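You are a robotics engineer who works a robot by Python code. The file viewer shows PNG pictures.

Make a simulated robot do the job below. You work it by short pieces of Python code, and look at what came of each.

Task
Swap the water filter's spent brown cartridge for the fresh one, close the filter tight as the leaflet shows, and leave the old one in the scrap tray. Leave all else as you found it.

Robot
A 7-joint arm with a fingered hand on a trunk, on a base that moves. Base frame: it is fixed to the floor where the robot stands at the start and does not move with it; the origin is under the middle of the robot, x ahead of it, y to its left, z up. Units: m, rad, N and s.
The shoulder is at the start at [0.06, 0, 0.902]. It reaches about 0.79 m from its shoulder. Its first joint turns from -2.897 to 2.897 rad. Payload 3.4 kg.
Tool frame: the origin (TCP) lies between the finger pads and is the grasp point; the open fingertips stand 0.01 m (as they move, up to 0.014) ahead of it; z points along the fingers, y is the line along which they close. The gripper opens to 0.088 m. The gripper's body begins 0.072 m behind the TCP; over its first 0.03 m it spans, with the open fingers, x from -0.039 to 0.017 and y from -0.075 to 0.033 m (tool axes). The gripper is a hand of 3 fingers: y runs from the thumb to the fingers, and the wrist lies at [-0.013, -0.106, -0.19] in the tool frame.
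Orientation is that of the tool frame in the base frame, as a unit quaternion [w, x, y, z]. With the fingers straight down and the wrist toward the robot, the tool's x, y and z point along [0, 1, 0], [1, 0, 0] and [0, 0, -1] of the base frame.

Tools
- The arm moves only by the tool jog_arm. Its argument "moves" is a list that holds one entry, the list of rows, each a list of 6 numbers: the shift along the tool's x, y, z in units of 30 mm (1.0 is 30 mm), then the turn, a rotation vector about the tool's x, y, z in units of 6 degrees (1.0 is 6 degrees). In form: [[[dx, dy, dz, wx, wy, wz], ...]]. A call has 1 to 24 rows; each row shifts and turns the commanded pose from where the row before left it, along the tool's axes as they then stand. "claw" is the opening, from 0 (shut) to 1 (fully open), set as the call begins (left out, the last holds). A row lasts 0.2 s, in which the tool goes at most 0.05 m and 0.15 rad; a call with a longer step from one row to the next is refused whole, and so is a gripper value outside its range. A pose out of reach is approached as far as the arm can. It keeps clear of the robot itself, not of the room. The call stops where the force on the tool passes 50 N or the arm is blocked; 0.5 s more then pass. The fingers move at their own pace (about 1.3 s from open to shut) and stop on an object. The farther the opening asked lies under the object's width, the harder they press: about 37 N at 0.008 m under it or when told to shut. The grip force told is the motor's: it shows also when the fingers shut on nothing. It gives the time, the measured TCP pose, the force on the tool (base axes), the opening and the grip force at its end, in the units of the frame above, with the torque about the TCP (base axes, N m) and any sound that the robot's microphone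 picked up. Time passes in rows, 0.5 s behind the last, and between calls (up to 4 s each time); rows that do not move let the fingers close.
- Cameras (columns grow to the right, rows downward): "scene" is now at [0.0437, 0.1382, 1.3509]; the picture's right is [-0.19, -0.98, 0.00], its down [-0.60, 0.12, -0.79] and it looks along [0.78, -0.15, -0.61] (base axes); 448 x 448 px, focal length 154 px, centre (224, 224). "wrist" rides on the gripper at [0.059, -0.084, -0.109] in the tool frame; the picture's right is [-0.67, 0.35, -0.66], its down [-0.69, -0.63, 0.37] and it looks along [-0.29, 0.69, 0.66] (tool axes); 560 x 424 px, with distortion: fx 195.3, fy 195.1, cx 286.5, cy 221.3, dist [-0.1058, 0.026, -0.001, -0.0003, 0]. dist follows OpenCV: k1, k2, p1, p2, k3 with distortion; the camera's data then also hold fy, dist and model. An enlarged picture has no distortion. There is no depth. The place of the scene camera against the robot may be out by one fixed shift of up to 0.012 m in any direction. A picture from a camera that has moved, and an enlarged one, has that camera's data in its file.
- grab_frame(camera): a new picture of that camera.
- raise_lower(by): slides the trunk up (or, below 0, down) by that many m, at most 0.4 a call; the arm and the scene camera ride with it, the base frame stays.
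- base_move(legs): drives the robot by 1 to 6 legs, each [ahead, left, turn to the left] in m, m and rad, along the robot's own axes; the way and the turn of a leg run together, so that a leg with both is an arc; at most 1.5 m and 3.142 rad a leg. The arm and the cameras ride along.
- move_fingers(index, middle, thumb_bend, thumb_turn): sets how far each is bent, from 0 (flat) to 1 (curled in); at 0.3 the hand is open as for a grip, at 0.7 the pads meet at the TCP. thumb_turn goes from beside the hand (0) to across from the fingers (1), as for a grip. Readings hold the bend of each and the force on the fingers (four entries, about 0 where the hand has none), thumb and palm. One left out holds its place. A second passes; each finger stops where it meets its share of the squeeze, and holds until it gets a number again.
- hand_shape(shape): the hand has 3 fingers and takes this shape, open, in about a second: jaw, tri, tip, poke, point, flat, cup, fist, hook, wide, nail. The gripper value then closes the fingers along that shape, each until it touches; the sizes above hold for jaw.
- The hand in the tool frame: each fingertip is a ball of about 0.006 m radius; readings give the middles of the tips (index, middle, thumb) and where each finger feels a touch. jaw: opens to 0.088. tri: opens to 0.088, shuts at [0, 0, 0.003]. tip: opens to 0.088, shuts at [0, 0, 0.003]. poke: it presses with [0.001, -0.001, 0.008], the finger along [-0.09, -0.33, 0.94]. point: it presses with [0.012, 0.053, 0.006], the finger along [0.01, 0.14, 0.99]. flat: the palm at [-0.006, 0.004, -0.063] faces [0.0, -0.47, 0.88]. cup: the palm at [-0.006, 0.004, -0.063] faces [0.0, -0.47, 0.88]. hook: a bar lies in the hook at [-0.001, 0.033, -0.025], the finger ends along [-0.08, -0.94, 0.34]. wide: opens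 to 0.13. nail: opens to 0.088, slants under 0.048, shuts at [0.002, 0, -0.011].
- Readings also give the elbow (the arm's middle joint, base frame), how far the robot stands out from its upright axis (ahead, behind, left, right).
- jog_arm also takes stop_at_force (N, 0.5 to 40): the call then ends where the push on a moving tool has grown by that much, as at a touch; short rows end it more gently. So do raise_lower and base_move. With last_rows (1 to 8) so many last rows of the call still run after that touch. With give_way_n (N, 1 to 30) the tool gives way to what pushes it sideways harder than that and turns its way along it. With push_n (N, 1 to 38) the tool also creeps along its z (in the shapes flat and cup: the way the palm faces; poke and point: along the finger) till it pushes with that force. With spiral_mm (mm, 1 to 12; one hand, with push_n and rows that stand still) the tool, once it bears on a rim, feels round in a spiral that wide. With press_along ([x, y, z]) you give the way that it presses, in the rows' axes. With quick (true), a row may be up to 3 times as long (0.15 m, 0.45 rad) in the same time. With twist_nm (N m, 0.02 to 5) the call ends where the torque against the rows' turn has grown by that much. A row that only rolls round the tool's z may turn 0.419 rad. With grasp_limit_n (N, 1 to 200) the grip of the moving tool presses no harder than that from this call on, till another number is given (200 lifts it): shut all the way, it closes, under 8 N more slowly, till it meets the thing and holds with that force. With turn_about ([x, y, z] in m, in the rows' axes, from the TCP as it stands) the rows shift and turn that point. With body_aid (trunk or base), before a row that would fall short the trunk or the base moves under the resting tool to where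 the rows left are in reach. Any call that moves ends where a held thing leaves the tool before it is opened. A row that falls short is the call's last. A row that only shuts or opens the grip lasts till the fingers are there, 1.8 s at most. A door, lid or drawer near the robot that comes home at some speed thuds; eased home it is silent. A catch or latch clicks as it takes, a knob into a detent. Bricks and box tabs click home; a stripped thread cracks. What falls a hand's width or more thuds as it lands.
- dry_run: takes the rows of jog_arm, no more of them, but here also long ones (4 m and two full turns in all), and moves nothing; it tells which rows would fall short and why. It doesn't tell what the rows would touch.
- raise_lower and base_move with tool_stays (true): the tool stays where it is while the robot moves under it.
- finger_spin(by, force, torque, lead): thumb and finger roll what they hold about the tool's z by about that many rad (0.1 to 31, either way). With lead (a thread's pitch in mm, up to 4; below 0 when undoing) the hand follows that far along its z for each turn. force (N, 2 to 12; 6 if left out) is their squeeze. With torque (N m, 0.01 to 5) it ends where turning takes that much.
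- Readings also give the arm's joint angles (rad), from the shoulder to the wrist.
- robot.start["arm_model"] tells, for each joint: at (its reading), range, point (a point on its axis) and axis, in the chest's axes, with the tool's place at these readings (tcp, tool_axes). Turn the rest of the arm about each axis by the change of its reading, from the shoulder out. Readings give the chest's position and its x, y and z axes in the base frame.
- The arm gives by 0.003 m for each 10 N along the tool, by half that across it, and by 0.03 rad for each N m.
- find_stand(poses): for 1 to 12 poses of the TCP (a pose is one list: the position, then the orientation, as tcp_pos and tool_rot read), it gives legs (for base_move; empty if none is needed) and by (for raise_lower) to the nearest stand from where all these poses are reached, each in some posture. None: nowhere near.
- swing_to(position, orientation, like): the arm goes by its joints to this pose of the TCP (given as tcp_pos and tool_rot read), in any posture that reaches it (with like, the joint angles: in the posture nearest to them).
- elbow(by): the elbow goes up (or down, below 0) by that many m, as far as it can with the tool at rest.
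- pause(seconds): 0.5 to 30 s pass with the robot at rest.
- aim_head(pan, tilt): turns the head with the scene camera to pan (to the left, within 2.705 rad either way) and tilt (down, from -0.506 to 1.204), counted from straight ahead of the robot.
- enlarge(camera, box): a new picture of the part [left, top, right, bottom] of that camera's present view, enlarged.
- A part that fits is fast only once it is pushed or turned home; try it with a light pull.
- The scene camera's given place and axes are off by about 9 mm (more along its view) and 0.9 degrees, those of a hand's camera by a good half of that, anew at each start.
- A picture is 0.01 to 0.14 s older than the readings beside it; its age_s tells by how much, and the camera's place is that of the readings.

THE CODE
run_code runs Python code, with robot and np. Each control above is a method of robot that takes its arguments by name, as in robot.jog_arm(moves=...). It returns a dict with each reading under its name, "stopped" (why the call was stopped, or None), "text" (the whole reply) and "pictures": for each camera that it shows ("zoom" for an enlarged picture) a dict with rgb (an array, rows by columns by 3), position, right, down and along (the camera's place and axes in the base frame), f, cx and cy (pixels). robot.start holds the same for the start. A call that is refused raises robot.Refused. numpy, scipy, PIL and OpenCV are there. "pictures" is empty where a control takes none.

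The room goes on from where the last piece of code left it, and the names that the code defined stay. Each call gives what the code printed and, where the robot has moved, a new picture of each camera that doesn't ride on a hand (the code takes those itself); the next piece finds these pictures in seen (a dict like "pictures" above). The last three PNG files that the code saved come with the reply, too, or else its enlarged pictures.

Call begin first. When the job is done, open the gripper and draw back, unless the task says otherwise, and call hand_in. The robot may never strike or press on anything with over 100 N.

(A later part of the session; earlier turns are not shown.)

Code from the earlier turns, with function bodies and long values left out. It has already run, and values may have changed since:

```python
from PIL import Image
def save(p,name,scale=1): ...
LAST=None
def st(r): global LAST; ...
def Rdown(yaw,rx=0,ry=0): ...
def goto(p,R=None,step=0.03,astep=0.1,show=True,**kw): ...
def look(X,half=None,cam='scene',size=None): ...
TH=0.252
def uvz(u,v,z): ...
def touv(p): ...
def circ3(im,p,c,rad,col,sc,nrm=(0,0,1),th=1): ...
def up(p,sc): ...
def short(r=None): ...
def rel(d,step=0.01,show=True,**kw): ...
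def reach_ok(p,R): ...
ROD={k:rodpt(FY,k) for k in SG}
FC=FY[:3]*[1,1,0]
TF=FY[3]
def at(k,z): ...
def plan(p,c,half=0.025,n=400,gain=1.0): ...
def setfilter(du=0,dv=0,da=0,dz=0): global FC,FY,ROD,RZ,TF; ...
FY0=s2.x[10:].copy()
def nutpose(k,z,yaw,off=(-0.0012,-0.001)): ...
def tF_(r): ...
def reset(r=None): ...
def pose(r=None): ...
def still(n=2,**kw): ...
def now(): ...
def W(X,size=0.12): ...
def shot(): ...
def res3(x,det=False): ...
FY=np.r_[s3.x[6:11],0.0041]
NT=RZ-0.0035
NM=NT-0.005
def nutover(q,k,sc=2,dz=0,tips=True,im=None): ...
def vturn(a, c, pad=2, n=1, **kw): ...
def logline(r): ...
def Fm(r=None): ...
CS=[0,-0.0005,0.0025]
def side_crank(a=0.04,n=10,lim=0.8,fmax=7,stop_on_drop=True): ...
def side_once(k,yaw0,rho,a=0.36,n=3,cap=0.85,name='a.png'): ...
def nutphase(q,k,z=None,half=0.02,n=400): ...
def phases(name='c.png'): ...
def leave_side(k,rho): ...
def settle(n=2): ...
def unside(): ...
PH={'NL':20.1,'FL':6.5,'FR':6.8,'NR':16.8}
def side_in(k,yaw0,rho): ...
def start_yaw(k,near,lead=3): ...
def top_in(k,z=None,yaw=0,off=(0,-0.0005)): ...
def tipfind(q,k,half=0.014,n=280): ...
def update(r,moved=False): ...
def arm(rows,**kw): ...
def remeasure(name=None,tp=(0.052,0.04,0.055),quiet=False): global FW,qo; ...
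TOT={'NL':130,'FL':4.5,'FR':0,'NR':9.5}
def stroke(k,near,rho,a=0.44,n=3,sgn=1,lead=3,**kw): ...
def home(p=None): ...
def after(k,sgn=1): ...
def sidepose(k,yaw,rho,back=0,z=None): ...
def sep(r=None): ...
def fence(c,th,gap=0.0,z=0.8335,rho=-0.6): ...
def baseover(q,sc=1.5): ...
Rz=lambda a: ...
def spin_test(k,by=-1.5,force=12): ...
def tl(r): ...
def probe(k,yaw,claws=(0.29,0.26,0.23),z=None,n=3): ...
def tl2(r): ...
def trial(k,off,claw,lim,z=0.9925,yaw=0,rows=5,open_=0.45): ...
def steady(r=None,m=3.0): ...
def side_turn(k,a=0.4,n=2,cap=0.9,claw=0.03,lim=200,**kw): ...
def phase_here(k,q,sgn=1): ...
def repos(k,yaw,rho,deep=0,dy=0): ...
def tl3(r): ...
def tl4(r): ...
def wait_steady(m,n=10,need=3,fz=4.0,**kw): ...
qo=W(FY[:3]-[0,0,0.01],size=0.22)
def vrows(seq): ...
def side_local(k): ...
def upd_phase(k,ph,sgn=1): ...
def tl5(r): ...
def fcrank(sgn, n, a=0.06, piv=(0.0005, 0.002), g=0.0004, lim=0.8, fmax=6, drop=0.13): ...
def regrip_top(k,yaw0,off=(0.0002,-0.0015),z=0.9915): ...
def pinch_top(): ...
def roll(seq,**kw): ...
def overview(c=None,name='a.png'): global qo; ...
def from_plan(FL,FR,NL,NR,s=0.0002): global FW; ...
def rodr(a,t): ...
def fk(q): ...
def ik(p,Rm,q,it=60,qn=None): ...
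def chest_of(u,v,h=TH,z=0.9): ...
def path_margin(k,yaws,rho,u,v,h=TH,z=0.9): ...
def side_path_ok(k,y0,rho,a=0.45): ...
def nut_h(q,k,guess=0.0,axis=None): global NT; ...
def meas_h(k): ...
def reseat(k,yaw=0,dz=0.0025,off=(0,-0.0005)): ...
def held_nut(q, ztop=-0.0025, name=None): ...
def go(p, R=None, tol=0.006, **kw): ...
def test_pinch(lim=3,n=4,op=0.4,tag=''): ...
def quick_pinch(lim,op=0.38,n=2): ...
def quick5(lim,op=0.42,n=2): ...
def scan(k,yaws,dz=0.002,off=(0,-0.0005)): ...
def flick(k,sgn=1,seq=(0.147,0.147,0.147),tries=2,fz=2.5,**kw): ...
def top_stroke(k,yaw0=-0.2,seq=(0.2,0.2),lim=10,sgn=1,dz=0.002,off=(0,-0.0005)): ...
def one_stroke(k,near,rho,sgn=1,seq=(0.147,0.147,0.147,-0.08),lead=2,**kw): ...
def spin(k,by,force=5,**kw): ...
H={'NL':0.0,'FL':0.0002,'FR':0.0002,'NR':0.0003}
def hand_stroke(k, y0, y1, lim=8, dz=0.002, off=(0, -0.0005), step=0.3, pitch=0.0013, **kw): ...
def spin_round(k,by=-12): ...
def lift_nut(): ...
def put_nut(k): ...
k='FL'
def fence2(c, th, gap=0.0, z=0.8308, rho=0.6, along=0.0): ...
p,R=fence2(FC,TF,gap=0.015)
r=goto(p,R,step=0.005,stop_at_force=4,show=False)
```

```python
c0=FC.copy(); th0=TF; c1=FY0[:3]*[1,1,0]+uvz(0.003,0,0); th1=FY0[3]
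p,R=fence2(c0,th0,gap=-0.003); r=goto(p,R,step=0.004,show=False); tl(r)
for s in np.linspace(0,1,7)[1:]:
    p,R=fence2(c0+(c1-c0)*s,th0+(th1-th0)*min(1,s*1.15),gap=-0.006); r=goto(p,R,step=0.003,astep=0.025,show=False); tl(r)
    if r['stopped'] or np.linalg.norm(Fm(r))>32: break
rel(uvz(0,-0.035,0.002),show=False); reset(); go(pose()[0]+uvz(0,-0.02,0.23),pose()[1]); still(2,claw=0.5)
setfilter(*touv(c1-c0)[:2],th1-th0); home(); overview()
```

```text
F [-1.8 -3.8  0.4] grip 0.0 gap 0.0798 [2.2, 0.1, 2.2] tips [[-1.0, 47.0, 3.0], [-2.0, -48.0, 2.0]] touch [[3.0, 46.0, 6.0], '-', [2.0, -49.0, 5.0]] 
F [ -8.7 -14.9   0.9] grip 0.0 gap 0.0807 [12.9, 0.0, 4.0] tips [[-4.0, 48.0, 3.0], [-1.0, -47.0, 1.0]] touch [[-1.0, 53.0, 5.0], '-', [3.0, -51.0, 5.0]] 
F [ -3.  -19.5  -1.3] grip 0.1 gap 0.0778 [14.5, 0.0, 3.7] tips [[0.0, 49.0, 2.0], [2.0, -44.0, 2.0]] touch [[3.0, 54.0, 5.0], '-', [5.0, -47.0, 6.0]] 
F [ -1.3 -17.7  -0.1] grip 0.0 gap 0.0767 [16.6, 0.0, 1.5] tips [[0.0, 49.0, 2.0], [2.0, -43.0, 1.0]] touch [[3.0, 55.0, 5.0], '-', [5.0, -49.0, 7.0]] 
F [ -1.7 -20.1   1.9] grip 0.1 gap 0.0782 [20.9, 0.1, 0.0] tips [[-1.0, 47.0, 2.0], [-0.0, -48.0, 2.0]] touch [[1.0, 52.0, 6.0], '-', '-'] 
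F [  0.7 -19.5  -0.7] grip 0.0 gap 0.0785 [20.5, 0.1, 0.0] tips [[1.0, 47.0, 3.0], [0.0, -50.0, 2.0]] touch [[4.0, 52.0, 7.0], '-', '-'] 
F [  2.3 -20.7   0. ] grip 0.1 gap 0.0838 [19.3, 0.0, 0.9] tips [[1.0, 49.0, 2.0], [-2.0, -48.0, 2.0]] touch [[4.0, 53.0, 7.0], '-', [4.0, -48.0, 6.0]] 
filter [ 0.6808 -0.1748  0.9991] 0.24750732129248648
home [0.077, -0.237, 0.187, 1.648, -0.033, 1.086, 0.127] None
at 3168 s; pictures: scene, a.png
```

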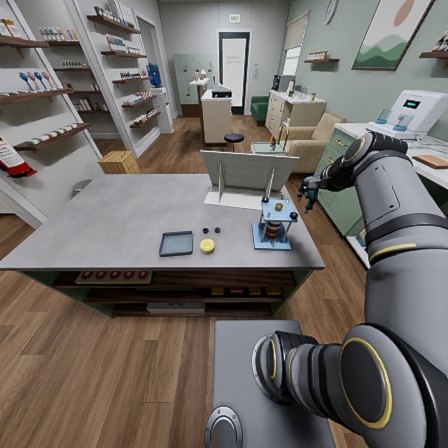

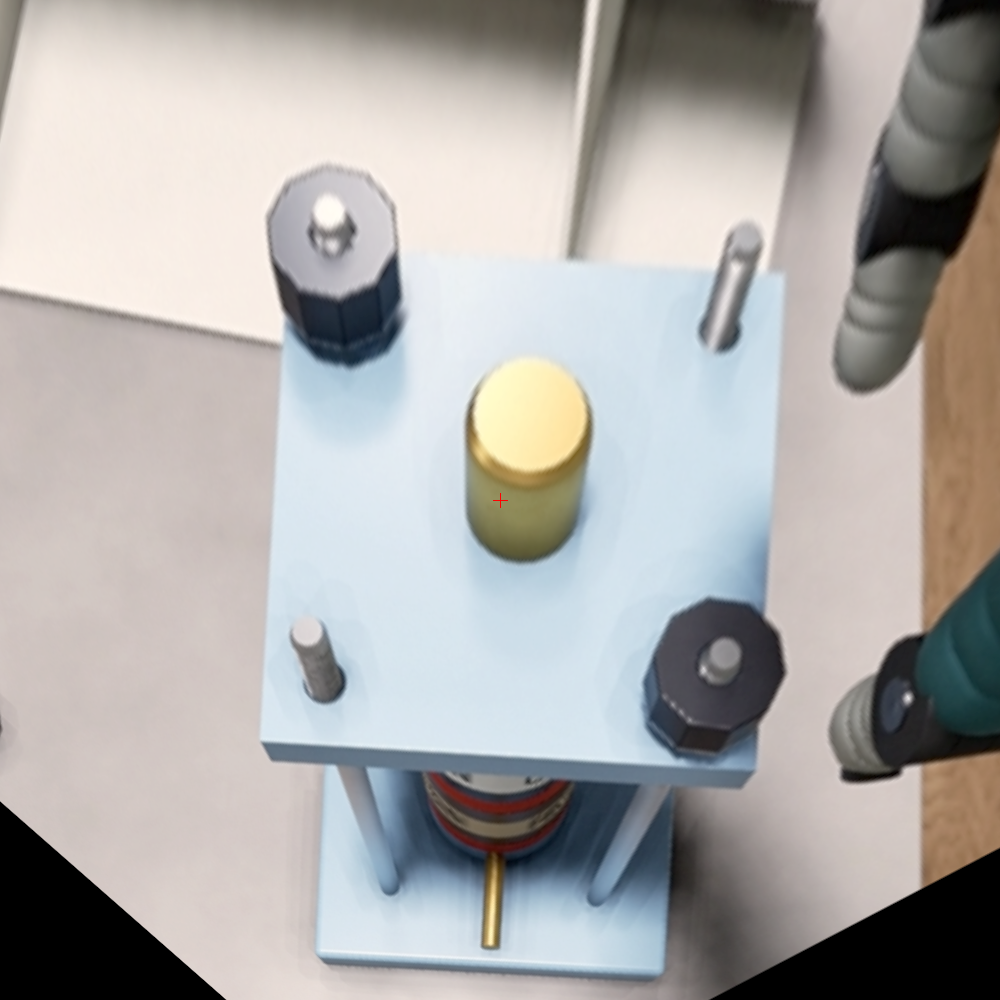

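```python
from_plan((328,210),(745,239),(308,632),(724,655)); remeasure()
k='FL'; PH[k]=(nutphase(qo,k)[0]-np.degrees(TF-TH))%36; TOT[k]=0; print(PH[k])
def top_stroke(k,yaw0=-0.2,seq=(0.2,0.2),lim=10,sgn=1,dz=0.0017,off=(0,-0.0005),wait=2):
    p,R=nutpose(k,NM+H[k]+dz,yaw0,off=off); goto(p+[0,0,0.002],R,astep=0.14,show=False); goto(p,R,show=False)
    r=still(wait,claw=0,grasp_limit_n=min(lim,9)); tl4(r); an=sep()<0.032
    if an: lim=min(lim,10)
    r=arm([[0]*6]*(0 if an or lim<10 else 2)+[[0,0,0,0,0,float(-sgn*a/np.radians(6))] for a in seq],claw=0,grasp_limit_n=lim); tl4(r)
    if sep()<0.02: still(2,claw=0.02,grasp_limit_n=2); raise RuntimeError('slipped off')
    still(2,claw=0.4)
    q,X,ph,o=side_local(k); d=(sgn*(ph-PH[k])+8)%36-8; PH[k]=ph; TOT[k]+=sgn*d
    print('== turned %.1f total %.1f'%(d,TOT[k]),'rod off',(touv(X-ROD[k])*1000).round(1)[:2]); return d,o[3]
y0=start_yaw(k,-10,0); q0=top_in(k,z=NM+0.002,yaw=y0); still(2,claw=0.37); PH[k]=side_local(k)[2]; print(PH[k])
d,im=top_stroke(k,yaw0=y0,lim=17,seq=(0.2,0.2)); Image.fromarray(im).save('b.png')
```

```text
filter [ 0.694  -0.18    0.9991] 0.19638444854365433
resid mm 0.17 shift [ 0.0012 -0.0001] 0.001 filter [ 0.6953 -0.1802  0.9991] 0.19755652728222456
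from start [ 0.0174 -0.0054] -2.9
7.926975195368998
  rod in tool [ 0.2 -0.8 -6.3] z 0.9928 vs model [-0.8  0.2]
7.594521316972957
Ft [ 0.5 -0.2 -0.1] Mz -0.01 grip 4.2 [3.5, 0.0, 3.6] tips [[0.0, 17.0, 4.0], [-0.0, -18.0, 2.0]] touch [[-1.0, 14.0, 3.0], [-1.0, -15.0, 2.0]]  
Ft [-1.2 -2.1  0.3] Mz -0.16 grip 17.1 [14.2, 0.1, 15.7] tips [[-0.0, 16.0, 4.0], [4.0, -17.0, 2.0]] touch [[1.0, 12.0, 2.0], [4.0, -14.0, 2.0]]  
== turned 0.4 total 0.4 rod off [-0.9 -1.1]
at 3183 s; pictures: scene, b.png
```

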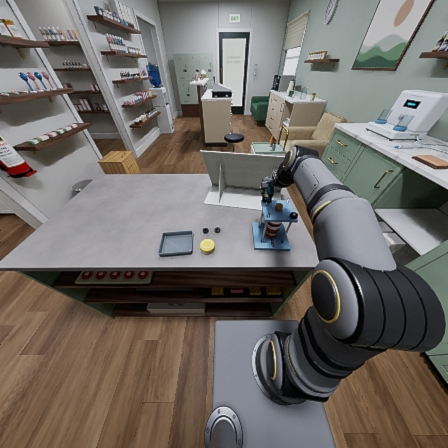

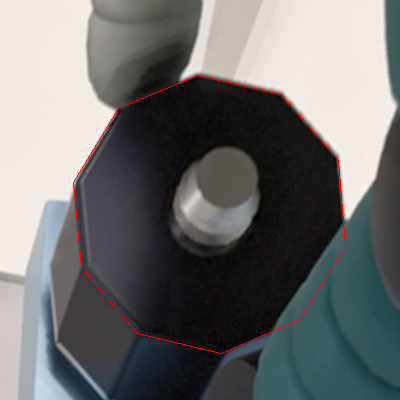

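```python
def flick(k,sgn=1,seq=(0.147,0.147,0.147),tries=2,fz=2.5,lim=200,**kw):
    def lost(r):
        if sep()<0.02 or (r['stopped'] and 'left the tool' in r['stopped']):
            print('SLIPPED OFF'); tl4(still(3,claw=0.02,grasp_limit_n=2)); return True
    for tr in range(tries):
        still(2,claw=0.37)
        r=still(2,claw=0.0,grasp_limit_n=7); tl4(r); f=tF_(r)
        if lost(r): return None
        if np.linalg.norm(f)>2 and not steady(m=0.5) and sep()>0.04: still(3,claw=0.5); print('off centre'); return False
        ok=steady(m=1.5) and sep()>0.0325 and np.linalg.norm(f)<3
        if ok:
            r=still(1,claw=0.0,grasp_limit_n=min(lim,18))
            if lost(r): return None
            f=tF_(r); ok=sep()>0.031 and np.linalg.norm(f)<3.5
        if ok and lim>18:
            r=still(1 if lim<30 else 2,claw=0.0,grasp_limit_n=lim); tl4(r); f=tF_(r)
            if lost(r): return None
            ok=steady(m=15) and sep()>0.0305 and abs(f[2])<fz and np.linalg.norm(f)<4.2
        if ok:
            r=arm(vrows([sgn*a for a in seq]),turn_about=CS,**kw); tl4(r)
            if lost(r): return None
            r=still(6,claw=0.5); tl4(r); return True
        still(4,claw=0.5)
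        d=np.array([0,np.clip(f[1]*0.0002,-0.0005,0.0005),np.clip(f[2]*0.0001,-0.0004,0.0004)]); print('  retry',f.round(1))
        if np.linalg.norm(f)>7: return False
        Rm=pose()[1]; rel(Rm.apply([0,0,-0.004]),show=False); rel(Rm.apply(d+[0,0,0.004]),show=False); now()
    return False
still(2,claw=0.5); rel([0,0,0.045],show=False); remeasure(quiet=True)
one_stroke('FL',-10,-1.35,seq=(0.147,0.147,0.147,-0.03),lead=1,fz=3.0,tries=2,lim=26)
```

```text
resid mm 0.12 shift [-0.0004  0.0001] 0.002 filter [ 0.6951 -0.1801  0.9991] 0.1986226719953546
yaw -12.0
10 every row is in reach
t3204 uvz [ 0.7402 -0.1382  0.992 ] rot [ 0.142 -1.345  0.177] F [-0.5, -0.3, -0.6] M [0.01, 0.0, -0.03] gap 0.0429 grip 0.1 ff [0.0, 0.0, 0.0, 0.0, 0.1, 0.0]
   >> mean force: [0.38, -0.04, 0.1]
Ft [-0.2  0.3  0.4] Mz 0.01 grip 7.1 [6.3, 0.0, 6.1] tips [[0.0, 17.0, 5.0], [0.0, -19.0, 2.0]] touch [[0.0, 14.0, 3.0], [1.0, -14.0, 1.0]]  
Ft [-0.4  0.1  3.1] Mz 0.01 grip 26.6 [23.9, 0.0, 23.4] tips [[0.0, 15.0, 3.0], [-0.0, -16.0, 2.0]] touch [[0.0, 14.0, 2.0], [2.0, -12.0, 1.0]]  
  retry [-0.4  0.1  3.1]
Ft [-0.1  0.6  0.7] Mz -0.02 grip 6.9 [7.0, 0.0, 5.5] tips [[0.0, 17.0, 4.0], [-0.0, -18.0, 2.0]] touch [[-0.0, 13.0, 2.0], [1.0, -14.0, 1.0]]  
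Ft [-0.9  1.1  3.6] Mz 0.05 grip 25.8 [24.3, 0.1, 23.1] tips [[1.0, 15.0, 3.0], [-0.0, -17.0, 2.0]] touch [[-0.0, 13.0, 3.0], [1.0, -14.0, 1.0]]  
  retry [-0.9  1.1  3.6]
False
resid mm 0.21 shift [ 0.0004 -0.0003] -0.0 filter [ 0.6952 -0.1802  0.9991] 0.19846889434877057
== FL turned 0.4 total 0.8
at 3232 s; pictures: scene, a.png, c.png
```

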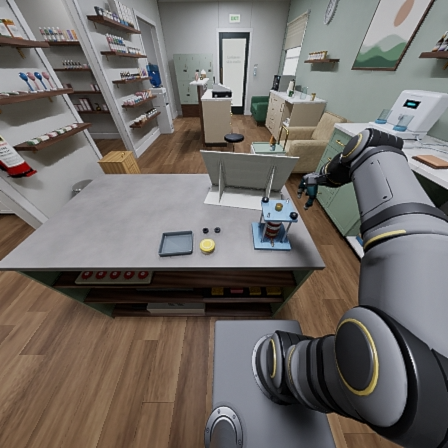

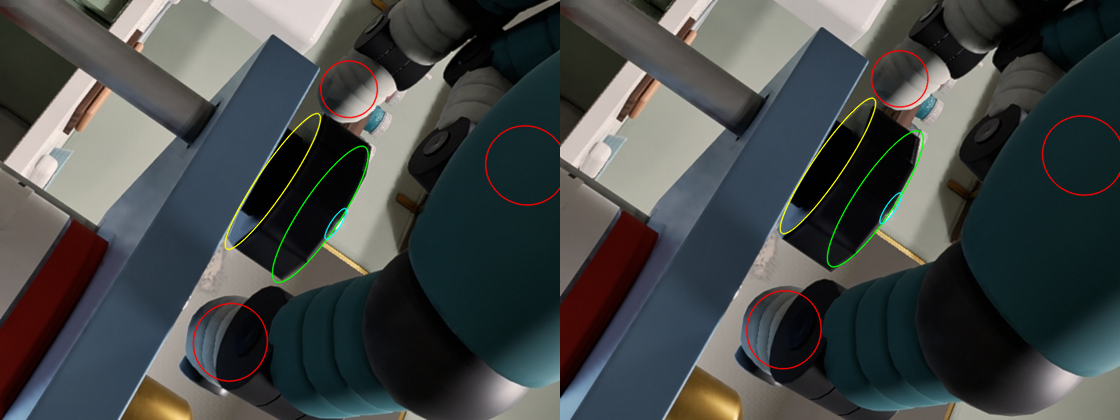

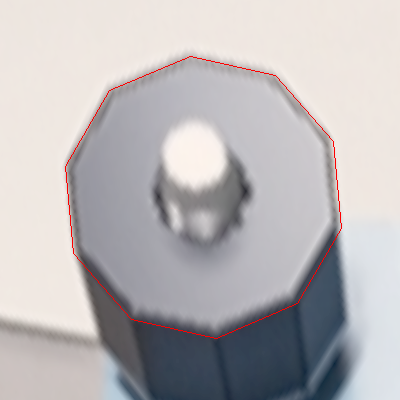

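```python
def flick(k,sgn=1,seq=(0.147,0.147,0.147),tries=2,fz=2.5,lim=200,**kw):
    def lost(r):
        if sep()<0.02 or (r['stopped'] and 'left the tool' in r['stopped']):
            print('SLIPPED OFF'); tl4(still(3,claw=0.02,grasp_limit_n=2)); return True
    for tr in range(tries):
        still(2,claw=0.37)
        r=still(2,claw=0.0,grasp_limit_n=7); tl4(r); f=tF_(r)
        if lost(r): return None
        if np.linalg.norm(f)>2 and sep()>0.04: still(3,claw=0.5); print('off centre'); return False
        ok=steady(m=1.5) and sep()>0.0325 and np.linalg.norm(f)<3
        if ok:
            r=still(1,claw=0.0,grasp_limit_n=min(lim,18))
            if lost(r): return None
            f=tF_(r); ok=sep()>0.0305 and np.linalg.norm(f)<4
        if ok and lim>18:
            r=still(1 if lim<30 else 2,claw=0.0,grasp_limit_n=lim); tl4(r); f=tF_(r)
            if lost(r): return None
            ok=steady(m=15) and sep()>0.030 and -fz<f[2]<4.6 and np.linalg.norm(f)<5.5
        if ok:
            rows=vrows([sgn*a for a in seq]); rows[0][2]=float(np.clip(f[2]*0.0003,-0.001,0.0013)/0.03)
            r=arm(rows,turn_about=[0,-0.0005,0.002],**kw); tl4(r)
            if lost(r): return None
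            r=still(6,claw=0.5); tl4(r); return True
        still(4,claw=0.5)
        d=np.array([0,np.clip(f[1]*0.0002,-0.0005,0.0005),np.clip(f[2]*0.0001,-0.0004,0.0004)]); print('  retry',f.round(1))
        if np.linalg.norm(f)>7: return False
        Rm=pose()[1]; rel(Rm.apply([0,0,-0.004]),show=False); rel(Rm.apply(d+[0,0,0.004]),show=False); now()
    return False
one_stroke('FL',-10,-1.35,seq=(0.147,0.147,0.147,-0.03),lead=1,fz=3.0,tries=2,lim=28)
```

```text
yaw -11.7
10 every row is in reach
t3247 uvz [ 0.7403 -0.138   0.9919] rot [ 0.137 -1.344  0.173] F [-0.1, 0.1, 0.6] M [0.03, -0.02, -0.02] gap 0.0442 grip 0.1 ff [0.1, 0.0, 0.0, 0.0, 0.0, 0.0]
   >> mean force: [0.27, 0.22, -0.18]
Ft [-0.3  0.1  0.8] Mz 0.01 grip 7.0 [5.9, 0.0, 5.9] tips [[-0.0, 18.0, 3.0], [-1.0, -18.0, 3.0]] touch [[-0.0, 14.0, 1.0], [-0.0, -14.0, 1.0]]  
Ft [-2.9 -0.1  3.4] Mz 0.03 grip 28.4 [25.1, 0.0, 24.4] tips [[0.0, 15.0, 3.0], [-0.0, -17.0, 2.0]] touch [[1.0, 13.0, 2.0], [-0.0, -14.0, 1.0]]  
Ft [-0.5 -0.1  4.1] Mz -0.11 grip 27.3 [25.4, 0.1, 24.8] tips [[0.0, 15.0, 3.0], [1.0, -16.0, 2.0]] touch [[0.0, 14.0, 2.0], [2.0, -13.0, 1.0]]  
Ft [-0.1  0.1  0.1] Mz 0.01 grip 0.1 [0.0, 0.0, 0.0] tips [[-0.0, 28.0, 3.0], [-0.0, -29.0, 3.0]] touch []  
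True
resid mm 0.32 shift [-0.0004 -0.0005] -0.004 filter [ 0.6951 -0.1804  0.9991] 0.19755223383418383
== FL turned 17.3 total 18.1
at 3266 s; pictures: scene, a.png, c.png
```

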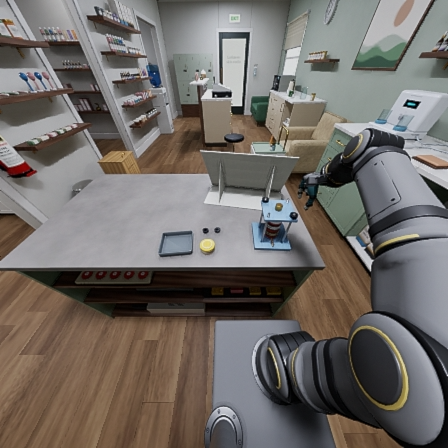

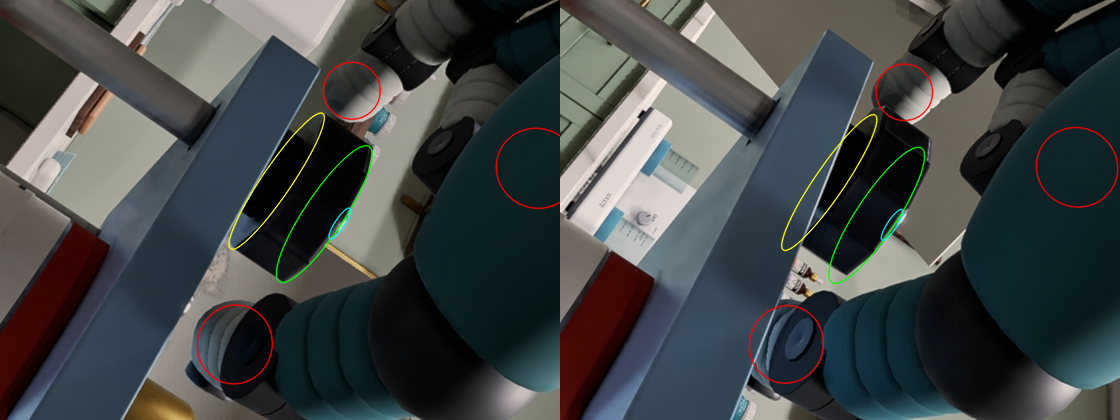

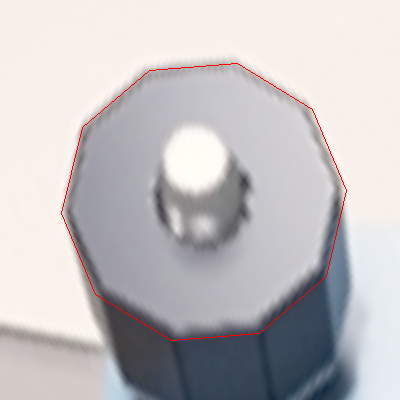

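```python
d=one_stroke('FL',3,-1.35,seq=(0.147,0.147,0.147,0.1),lead=0,fz=3.0,tries=2,lim=18)
if d and d>18:
    k='FL'; q0=top_in(k,z=NM+0.002); still(2,claw=0.37)
    r=spin_round(k,by=-6.28)
```

```text
yaw 4.6
10 every row is in reach
t3280 uvz [ 0.7397 -0.1381  0.9919] rot [-0.054 -1.349 -0.067] F [0.2, 0.3, 0.2] M [0.0, -0.02, 0.01] gap 0.0435 grip 0.2 ff [0.0, 0.1, 0.1, 0.0, 0.0, 0.0]
   >> mean force: [-0.25, -0.29, -0.37]
Ft [-0.2  0.6 -0.1] Mz -0.03 grip 7.0 [7.3, 0.0, 6.5] tips [[0.0, 16.0, 3.0], [-0.0, -19.0, 2.0]] touch [[0.0, 13.0, 4.0], [1.0, -15.0, 3.0]]  
Ft [-0.8  0.3  1.6] Mz -0.16 grip 17.9 [17.5, 0.0, 16.9] tips [[0.0, 15.0, 3.0], [0.0, -16.0, 2.0]] touch [[0.0, 13.0, 3.0], [1.0, -14.0, 2.0]]  
Ft [-0.1 -0.1  0.1] Mz -0.03 grip 0.0 [0.0, 0.0, 0.0] tips [[1.0, 29.0, 3.0], [-0.0, -29.0, 2.0]] touch []  
True
resid mm 0.11 shift [-0.0006  0.0002] 0.001 filter [ 0.695  -0.1803  0.9991] 0.19784025161971233
== FL turned 10.7 total 28.8
at 3299 s; pictures: scene, a.png, c.png
```

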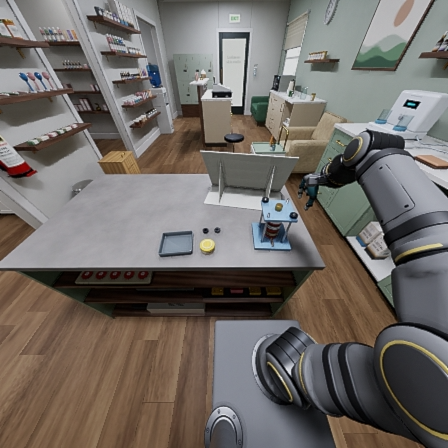

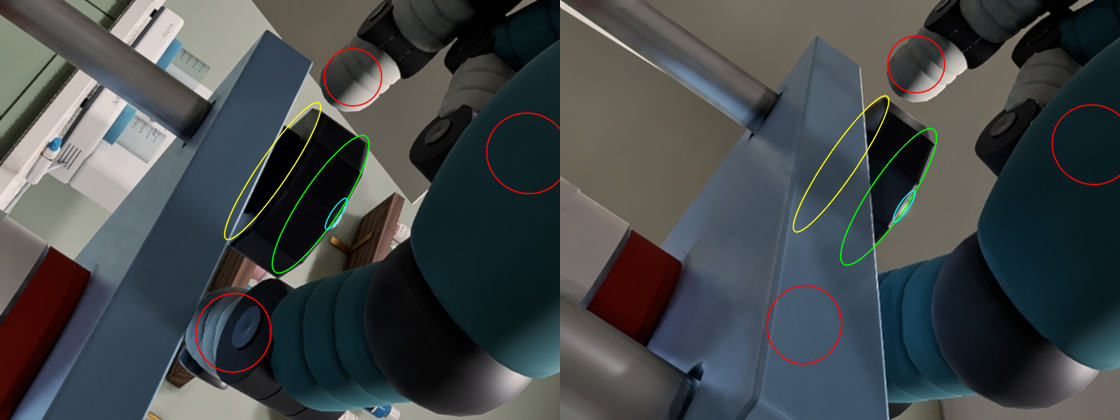

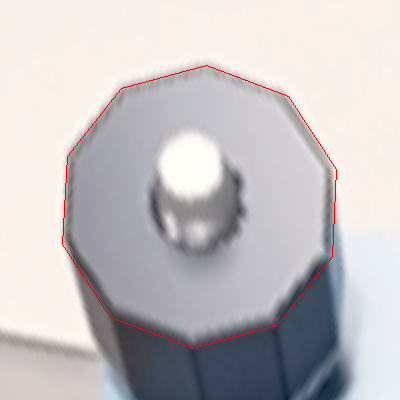

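```python
d=one_stroke('FL',-18,-1.35,seq=(0.147,0.147,0.147,0.12),lead=1,fz=3.0,tries=2,lim=27)
```

```text
yaw -19.7
10 every row is in reach
t3313 uvz [ 0.7403 -0.1383  0.9918] rot [ 0.232 -1.336  0.29 ] F [1.0, 0.1, 0.0] M [-0.03, 0.01, 0.06] gap 0.0437 grip 0.1 ff [0.0, 0.0, 0.0, 0.0, 0.0, 0.0]
   >> mean force: [-0.3, -0.39, 0.41]
Ft [-0.1 -0.4  0.3] Mz -0.03 grip 6.7 [5.7, 0.1, 7.0] tips [[1.0, 18.0, 3.0], [0.0, -18.0, 2.0]] touch [[1.0, 14.0, 1.0], [0.0, -14.0, 2.0]]  
Ft [-0.6 -2.2  0.3] Mz -0.08 grip 27.0 [22.9, 0.0, 25.1] tips [[1.0, 18.0, 2.0], [-0.0, -17.0, 1.0]] touch [[1.0, 14.0, 3.0], [-0.0, -12.0, 3.0]]  
Ft [-0.  -0.8 -0.3] Mz -0.16 grip 27.2 [24.5, 0.0, 25.6] tips [[1.0, 18.0, 2.0], [1.0, -17.0, 3.0]] touch [[1.0, 14.0, 2.0], [1.0, -13.0, 2.0]]  
Ft [ 0.1 -0.4 -0.1] Mz -0.01 grip 0.0 [0.0, 0.1, 0.1] tips [[1.0, 28.0, 4.0], [-1.0, -30.0, 1.0]] touch []  
True
resid mm 0.1 shift [ 0.0007 -0.0004] -0.001 filter [ 0.6951 -0.1804  0.9991] 0.19772159494366387
== FL turned 32.0 total 60.8
at 3332 s; pictures: scene, a.png, c.png
```

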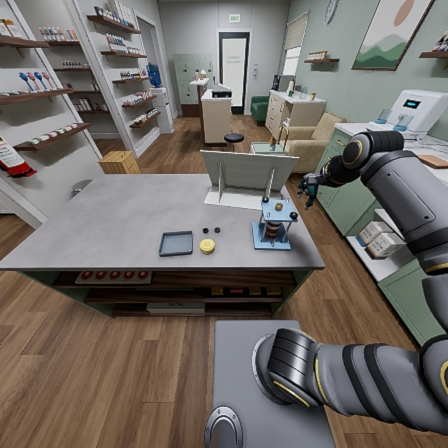

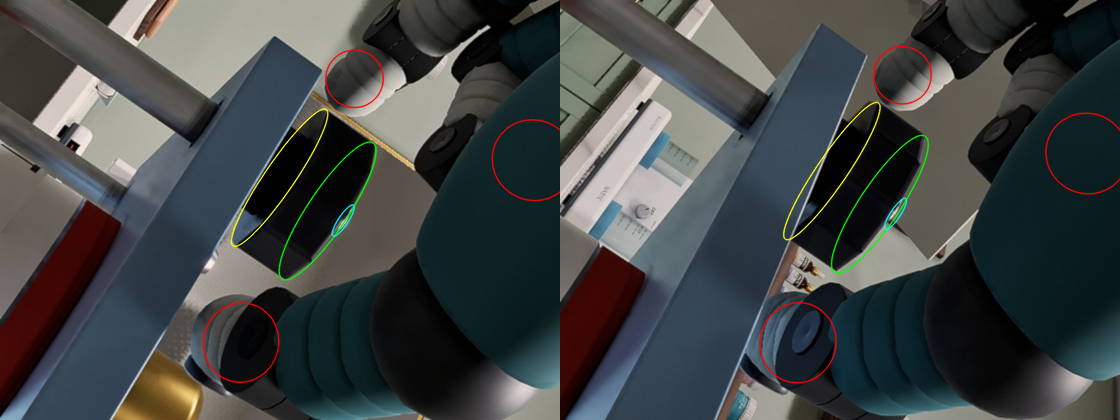

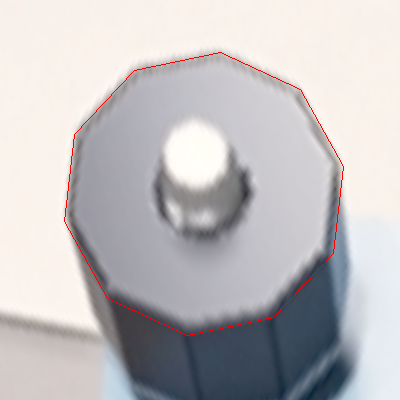

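```python
k='FL'; home(); q0=top_in(k,z=NM+0.002,yaw=-0.2); still(2,claw=0.37); PH[k]=side_local(k)[2]; print(PH[k])
d,im=top_stroke(k,yaw0=-0.2,lim=7,seq=(0.2,0.2)); Image.fromarray(im).save('c.png')
if d>12: r=spin_round(k)
```

```text
home [0.065, -0.239, 0.176, 1.648, -0.038, 1.084, 0.129] None
  rod in tool [-0.9 -0.6 -6.3] z 0.9928 vs model [-0.5 -0.1]
  rod in tool [ 0.5 -0.4 -6.6] z 0.9926 vs model [-0.4  0.6]
32.11831260104299
Ft [-0.3 -0.2 -0.3] Mz 0.02 grip 6.3 [6.4, 0.0, 6.9] tips [[-0.0, 16.0, 4.0], [-0.0, -19.0, 3.0]] touch [[0.0, 13.0, 5.0], [0.0, -16.0, 3.0]]  
Ft [-1.   0.1  0.2] Mz -0.15 grip 6.7 [6.6, 0.0, 7.6] tips [[0.0, 16.0, 3.0], [3.0, -18.0, 2.0]] touch [[-0.0, 13.0, 3.0], [3.0, -14.0, 3.0]]  
== turned 0.3 total 61.1 rod off [-1.2  0.6]
at 3349 s; pictures: scene, c.png
```

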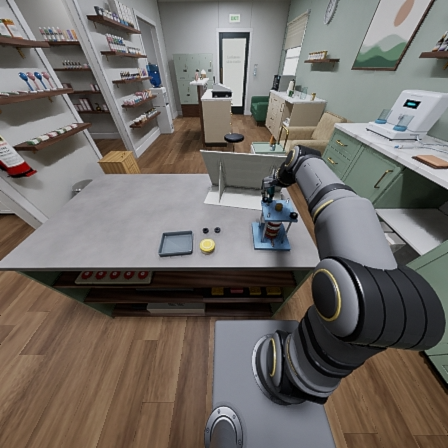

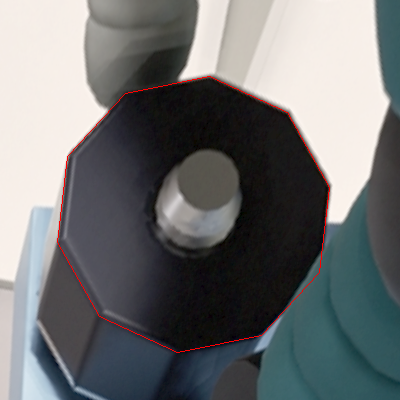

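```python
still(2,claw=0.5); rel([0,0,0.045],show=False); remeasure(quiet=True)
d=one_stroke('FL',-20,-1.35,seq=(0.147,0.147,0.147,0.0),lead=1,fz=3.0,tries=2,lim=26)
```

```text
resid mm 0.22 shift [-0.0002 -0.0001] 0.0 filter [ 0.6951 -0.1804  0.9991] 0.19774444063028904
yaw -23.7
10 every row is in reach
t3371 uvz [ 0.7411 -0.1387  0.9919] rot [ 0.278 -1.329  0.348] F [-0.3, -0.5, 0.0] M [0.0, 0.0, 0.0] gap 0.042 grip 0.1 ff [0.0, 0.0, 0.0, 0.0, 0.0, 0.1]
   >> mean force: [-0.01, -0.11, 0.36]
Ft [-0.   0.4  0.1] Mz -0.03 grip 7.4 [7.0, 0.0, 7.0] tips [[-0.0, 16.0, 4.0], [0.0, -17.0, 3.0]] touch [[-1.0, 13.0, 2.0], [-1.0, -15.0, 3.0]]  
Ft [-0.2 -0.8  0.2] Mz 0.03 grip 26.0 [24.4, 0.0, 25.4] tips [[0.0, 16.0, 3.0], [-0.0, -18.0, 2.0]] touch [[-0.0, 13.0, 2.0], [0.0, -14.0, 3.0]]  
Ft [-0.3  0.3 -0.8] Mz -0.11 grip 26.3 [26.8, 0.0, 25.9] tips [[0.0, 16.0, 3.0], [1.0, -17.0, 2.0]] touch [[-0.0, 13.0, 3.0], [1.0, -14.0, 3.0]]  
Ft [-0.2 -0.  -0.3] Mz 0.02 grip 0.0 [0.1, 0.0, 0.1] tips [[0.0, 28.0, 4.0], [0.0, -29.0, 2.0]] touch []  
True
resid mm 0.17 shift [-0.0003  0.0005] -0.001 filter [ 0.695  -0.1803  0.9991] 0.19762137699905316
== FL turned 22.6 total 83.7
at 3389 s; pictures: scene, a.png, c.png
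```

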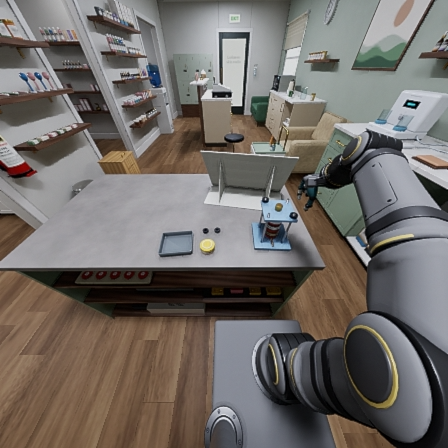

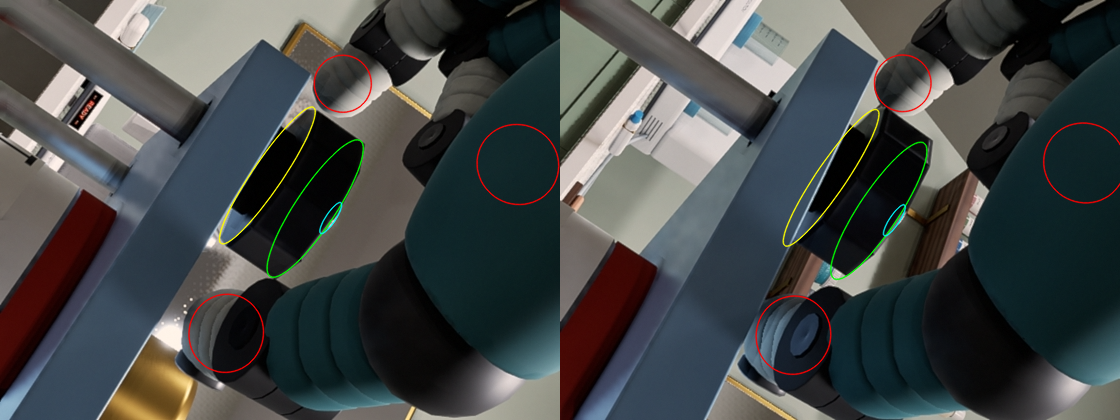

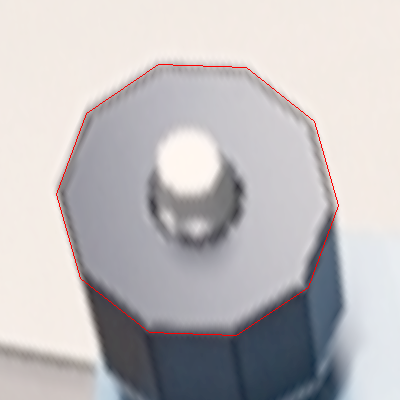

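```python
k='FL'; home(); q0=top_in(k,z=NM+0.002); still(2,claw=0.37)
X,_=tipfind(q0,k,half=0.008,n=160); print('height before %.4f'%nut_h(q0,k,0,X)[0])
def spin_round(k,by=-12,force=5):
    r=spin(k,by,force=force)
    if r['stopped']: return r
    H[k]+=0.00125*-r['fingers rolled']/6.283
    reseat(k,dz=0.002); q=W(at(k,NM+H[k]),0.07); X=None
    if H[k]<0.003: X,_=tipfind(q,k,half=0.008,n=160); print('rod off',(touv(X-ROD[k])*1000).round(1)[:2])
    h=nut_h(q,k,H[k],X); H[k]=h[0]; print('height %.4f'%H[k])
    Image.fromarray(nutover(q,k,1.0,dz=H[k])).save('a.png'); Image.fromarray(h[2][3]).save('b.png'); return r
r=spin_round(k,by=-4.5,force=11)
```

```text
home [0.075, -0.236, 0.185, 1.642, -0.037, 1.091, 0.134] None
  rod in tool [ 0.5 -1.4 -7.5] z 0.9916 vs model [-0.3  0. ]
  rod in tool [ 0.8 -0.8 -6.3] z 0.9929 vs model [-0.5  0.6]
  rod in tool [ 0.2 -0.3 -6.3] z 0.9928 vs model [-0.3  0.5]
height before -0.0003
FL rolled -4.503 strokes 3 dt 29 dz -0.0016 wall 121 yaw 1.35 None 
rod off [-1.   0.1]
height 0.0006
at 3435 s; pictures: scene, a.png, b.png
```

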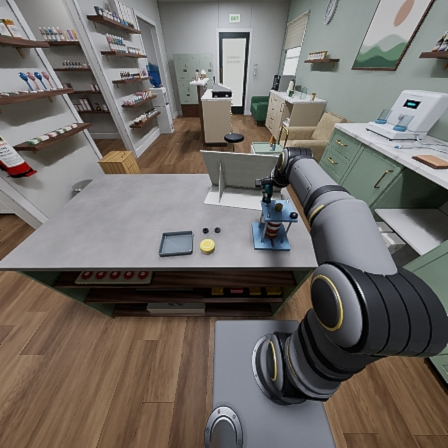

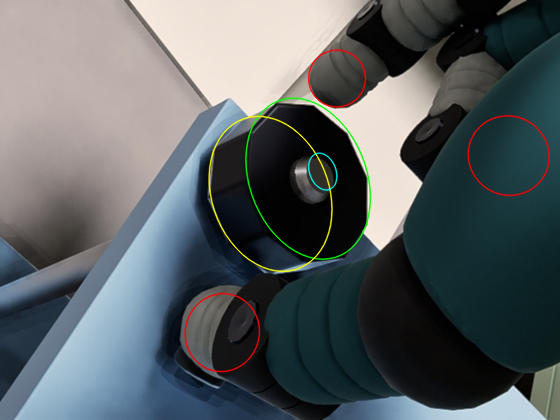

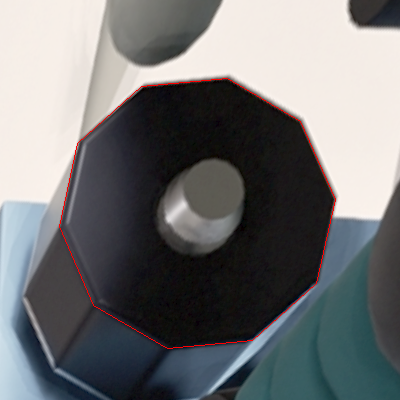

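```python
for i in range(3):
    r=spin_round('FL',force=6)
    if r['stopped']: break
tl4(LAST); q=W(pose()[0],0.07); Image.fromarray(nutover(q,k,1.0,dz=pose()[0][2]+0.002-NT)).save('a.png')
```

```text
FL rolled -9.599 strokes 6 dt 65 dz 0.0032 wall 158 yaw 1.21 None 
rod off [-0.8 -1.2]
height 0.0026
FL rolled -9.599 strokes 6 dt 63 dz 0.0033 wall 174 yaw 1.21 None 
height 0.0054
FL rolled -3.316 strokes 2 dt 17 dz 0.0047 wall 46 yaw 1.22 it has come off its thread and is still held 
Ft [0.4 0.6 0.5] Mz -0.02 grip 6.2 [5.7, 0.0, 5.3] tips [[-0.0, 18.0, 3.0], [1.0, -18.0, 3.0]] touch [[0.0, 14.0, 3.0], [1.0, -13.0, 3.0]] it has come off its thread and is still held
at 3590 s; pictures: scene, b.png, a.png
```

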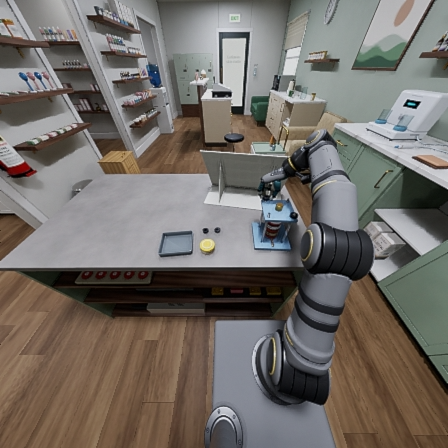

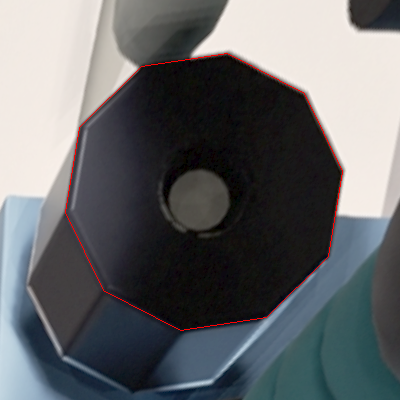

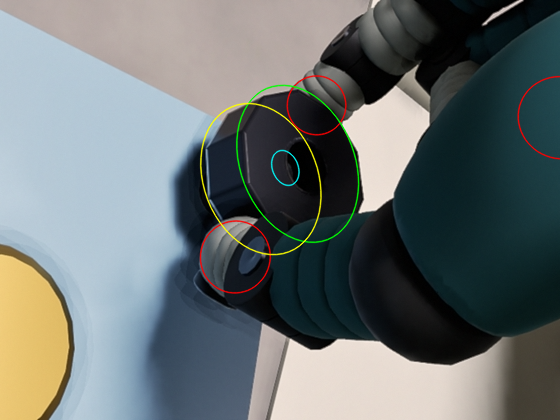

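```python
lift_nut(); q=put_nut('FL'); save(q,'c.png',0.8)
home(); remeasure(); k='NR'; q0=top_in(k,z=NM+0.002,yaw=-0.2); still(2,claw=0.37); PH[k]=side_local(k)[2]; print(PH[k])
X,_=tipfind(q0,k,half=0.008,n=160); print('height before %.4f'%nut_h(q0,k,0,X)[0])
d,im=top_stroke(k,yaw0=-0.2,lim=8,seq=(0.2,0.2)); Image.fromarray(im).save('b.png')
```

```text
Ft [-0.2  0.3  0.4] Mz 0.04 grip 6.6 [6.1, 0.0, 5.4] tips [[-0.0, 18.0, 3.0], [-1.0, -18.0, 3.0]] touch [[-0.0, 14.0, 2.0], [1.0, -13.0, 2.0]]  
Ft [0.  0.2 0.1] Mz -0.03 grip 7.0 [6.9, 0.0, 6.9] tips [[0.0, 17.0, 3.0], [-0.0, -17.0, 2.0]] touch [[0.0, 14.0, 3.0], [-1.0, -14.0, 2.0]]  
Ft [-0.2 -0.3 -0.1] Mz 0.04 grip 7.5 [7.0, 0.1, 6.9] tips [[-0.0, 17.0, 4.0], [0.0, -18.0, 2.0]] touch [[-0.0, 14.0, 3.0], [-1.0, -14.0, 2.0]]  
Ft [-0.3 -1.2  0.3] Mz 0.01 grip 6.9 [6.9, 0.0, 6.9] tips [[-0.0, 17.0, 4.0], [0.0, -18.0, 2.0]] touch [[-1.0, 14.0, 3.0], [-1.0, -14.0, 2.0]]  
Ft [-0.3  0.1  0.2] Mz -0.03 grip 7.0 [6.7, 0.0, 6.6] tips [[2.0, 17.0, 3.0], [1.0, -18.0, 3.0]] touch [[-0.0, 12.0, 3.0], [1.0, -14.0, 2.0]]  
set down at [ 0.7289 -0.0019  0.8313] stopped in row 10: the force on the tool changed by as much as was asked; the commanded pose now lies on the row's line, as far along as the tool got
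home [0.072, -0.234, 0.182, 1.641, -0.03, 1.093, 0.122] None
resid mm 0.24 shift [-0.0002  0.0007] 0.001 filter [ 0.695  -0.1802  0.9991] 0.197906380758191
from start [ 0.0171 -0.0054] -2.8
  rod in tool [-1.1  0.7 -6.6] z 0.9926 vs model [ 0.5 -1. ]
  rod in tool [ 0.1 -0.6 -6.3] z 0.9928 vs model [ 0.1 -0.6]
12.387154466358643
height before -0.0005
Ft [ 0.1 -0.1 -0.2] Mz -0.02 grip 7.9 [6.5, 0.1, 6.9] tips [[-0.0, 18.0, 3.0], [1.0, -17.0, 1.0]] touch [[0.0, 14.0, 3.0], [0.0, -13.0, 2.0]]  
Ft [ 0.3 -1.8 -0.5] Mz -0.05 grip 8.3 [6.2, 0.0, 7.6] tips [[-1.0, 17.0, 3.0], [2.0, -18.0, 2.0]] touch [[0.0, 14.0, 2.0], [1.0, -14.0, 2.0]]  
== turned 18.0 total 58.5 rod off [-0.5 -0.6]
at 3630 s; pictures: scene, c.png, b.png
```

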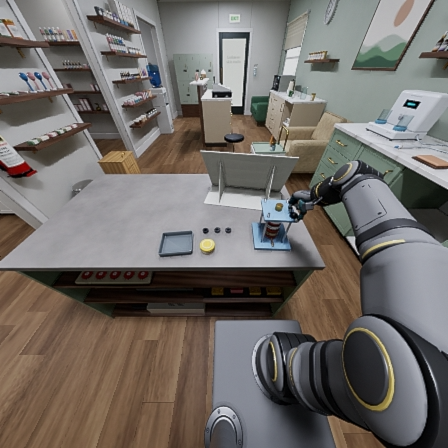

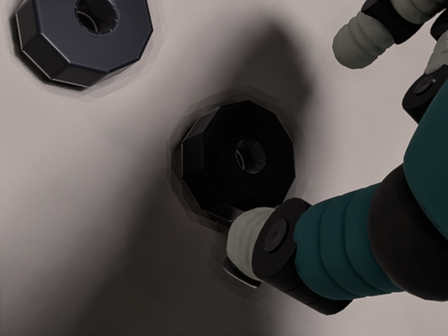

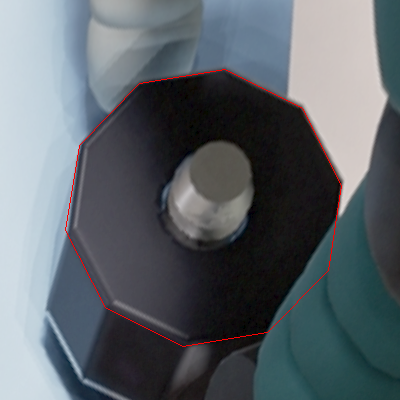

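```python
reseat('NR',dz=0.002)
for i in range(4):
    r=spin_round('NR',force=6)
    if r['stopped']: break
tl4(LAST); q=W(pose()[0],0.07); Image.fromarray(nutover(q,k,1.0,dz=pose()[0][2]+0.002-NT)).save('a.png')
```

```text
NR rolled -12.008 strokes 6 dt 66 dz 0.0049 wall 174 yaw -0.58 None 
rod off [ 0.  -0.2]
height 0.0020
NR rolled -12.008 strokes 6 dt 64 dz 0.0086 wall 140 yaw -0.59 it has come off its thread and is still held 
Ft [2.  0.5 1.3] Mz 0.02 grip 5.6 [5.9, 0.0, 5.7] tips [[0.0, 19.0, 3.0], [-1.0, -17.0, 2.0]] touch [[-2.0, 14.0, 3.0], [0.0, -14.0, 2.0]] it has come off its thread and is still held
at 3768 s; pictures: scene, b.png, a.png
```

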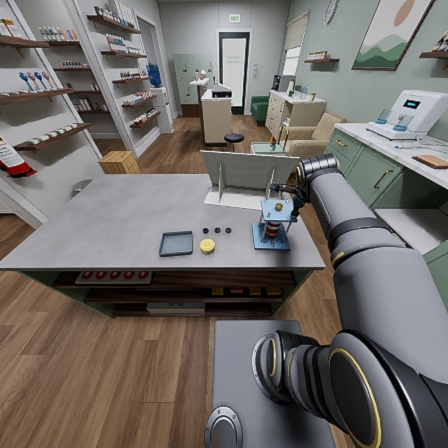

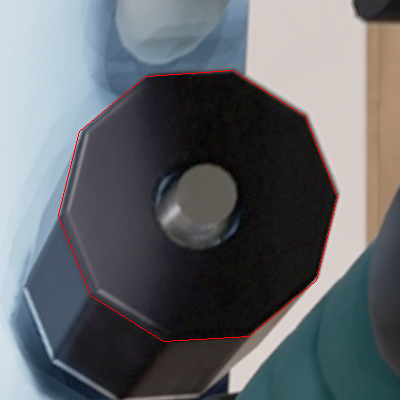

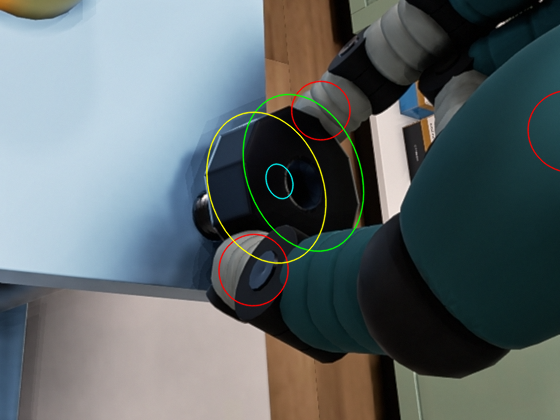

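```python
lift_nut(); q=put_nut('NR'); save(q,'c.png',0.8)
home(); remeasure(); Image.fromarray(plan(qo,at('K',0.981),half=0.075,n=750,gain=1.0)['rgb']).save('b.png')
st(robot.hand_shape(shape='tri')); still(3,claw=0.5)
p,R=nutpose('K',1.03,TF-TH,off=(0.0002,-0.0015)); go(p,R); now(); settle(1)
p,R=nutpose('K',0.9935,TF-TH,off=(0.0002,-0.0015)); r=go(p,R,step=0.005,stop_at_force=4); now(); short()
q=W(at('K',0.985),0.16); im=up(q,1.5)
for kk in ['NL','FL','FR','NR']: circ3(im,q,ROD[kk],0.0031,(0,255,255),1.5); circ3(im,q,at(kk,0.981),0.005,(255,255,0),1.5)
circ3(im,q,at('K',1.003),0.0125,(0,255,0),1.5); circ3(im,q,at('K',0.981),0.0125,(0,255,0),1.5); Image.fromarray(im).save('a.png')
```

```text
Ft [ 1. -0.  1.] Mz 0.02 grip 7.1 [6.2, 0.0, 5.9] tips [[0.0, 19.0, 3.0], [-1.0, -17.0, 2.0]] touch [[-0.0, 15.0, 3.0], [0.0, -12.0, 2.0]]  
Ft [ 0.2  0.3 -0. ] Mz -0.05 grip 6.6 [6.3, 0.0, 6.6] tips [[1.0, 17.0, 2.0], [-0.0, -16.0, 2.0]] touch [[0.0, 14.0, 3.0], [-0.0, -13.0, 2.0]]  
Ft [-0.  -0.6 -0.2] Mz -0.02 grip 7.4 [6.4, 0.0, 6.5] tips [[1.0, 17.0, 2.0], [-0.0, -16.0, 2.0]] touch [[0.0, 13.0, 3.0], [-1.0, -13.0, 2.0]]  
Ft [ 0.1 -0.3 -1.2] Mz 0.02 grip 7.0 [6.4, 0.0, 6.5] tips [[1.0, 17.0, 2.0], [-0.0, -16.0, 2.0]] touch [[-0.0, 14.0, 2.0], [-0.0, -14.0, 2.0]]  
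Ft [-0.1 -0.1  0. ] Mz 0.02 grip 7.6 [6.2, 0.1, 6.2] tips [[0.0, 17.0, 3.0], [-0.0, -17.0, 3.0]] touch [[0.0, 14.0, 3.0], [1.0, -12.0, 4.0]]  
set down at [ 0.7299 -0.0497  0.8349] stopped in row 9: the force on the tool changed by as much as was asked; the commanded pose now lies on the row's line, as far along as the tool got
home [0.031, -0.237, 0.147, 1.648, -0.042, 1.086, 0.134] None
resid mm 0.28 shift [-0.0003  0.0003] -0.002 filter [ 0.6949 -0.1801  0.9991] 0.19754535938359105
from start [ 0.0171 -0.0053] -2.9
t3805 uvz [ 0.6963 -0.1801  0.9934] rot [ 0.    -0.001  0.054] F [-0.1, 0.1, -0.6] M [-0.01, 0.0, 0.04] gap 0.0434 grip 0.0 ff [0.0, 0.1, 0.0, 0.0, 0.0, 0.0]
   >> mean force: [0.04, 0.1, 0.09]
at 3805 s; pictures: scene, c.png, b.png, a.png
```

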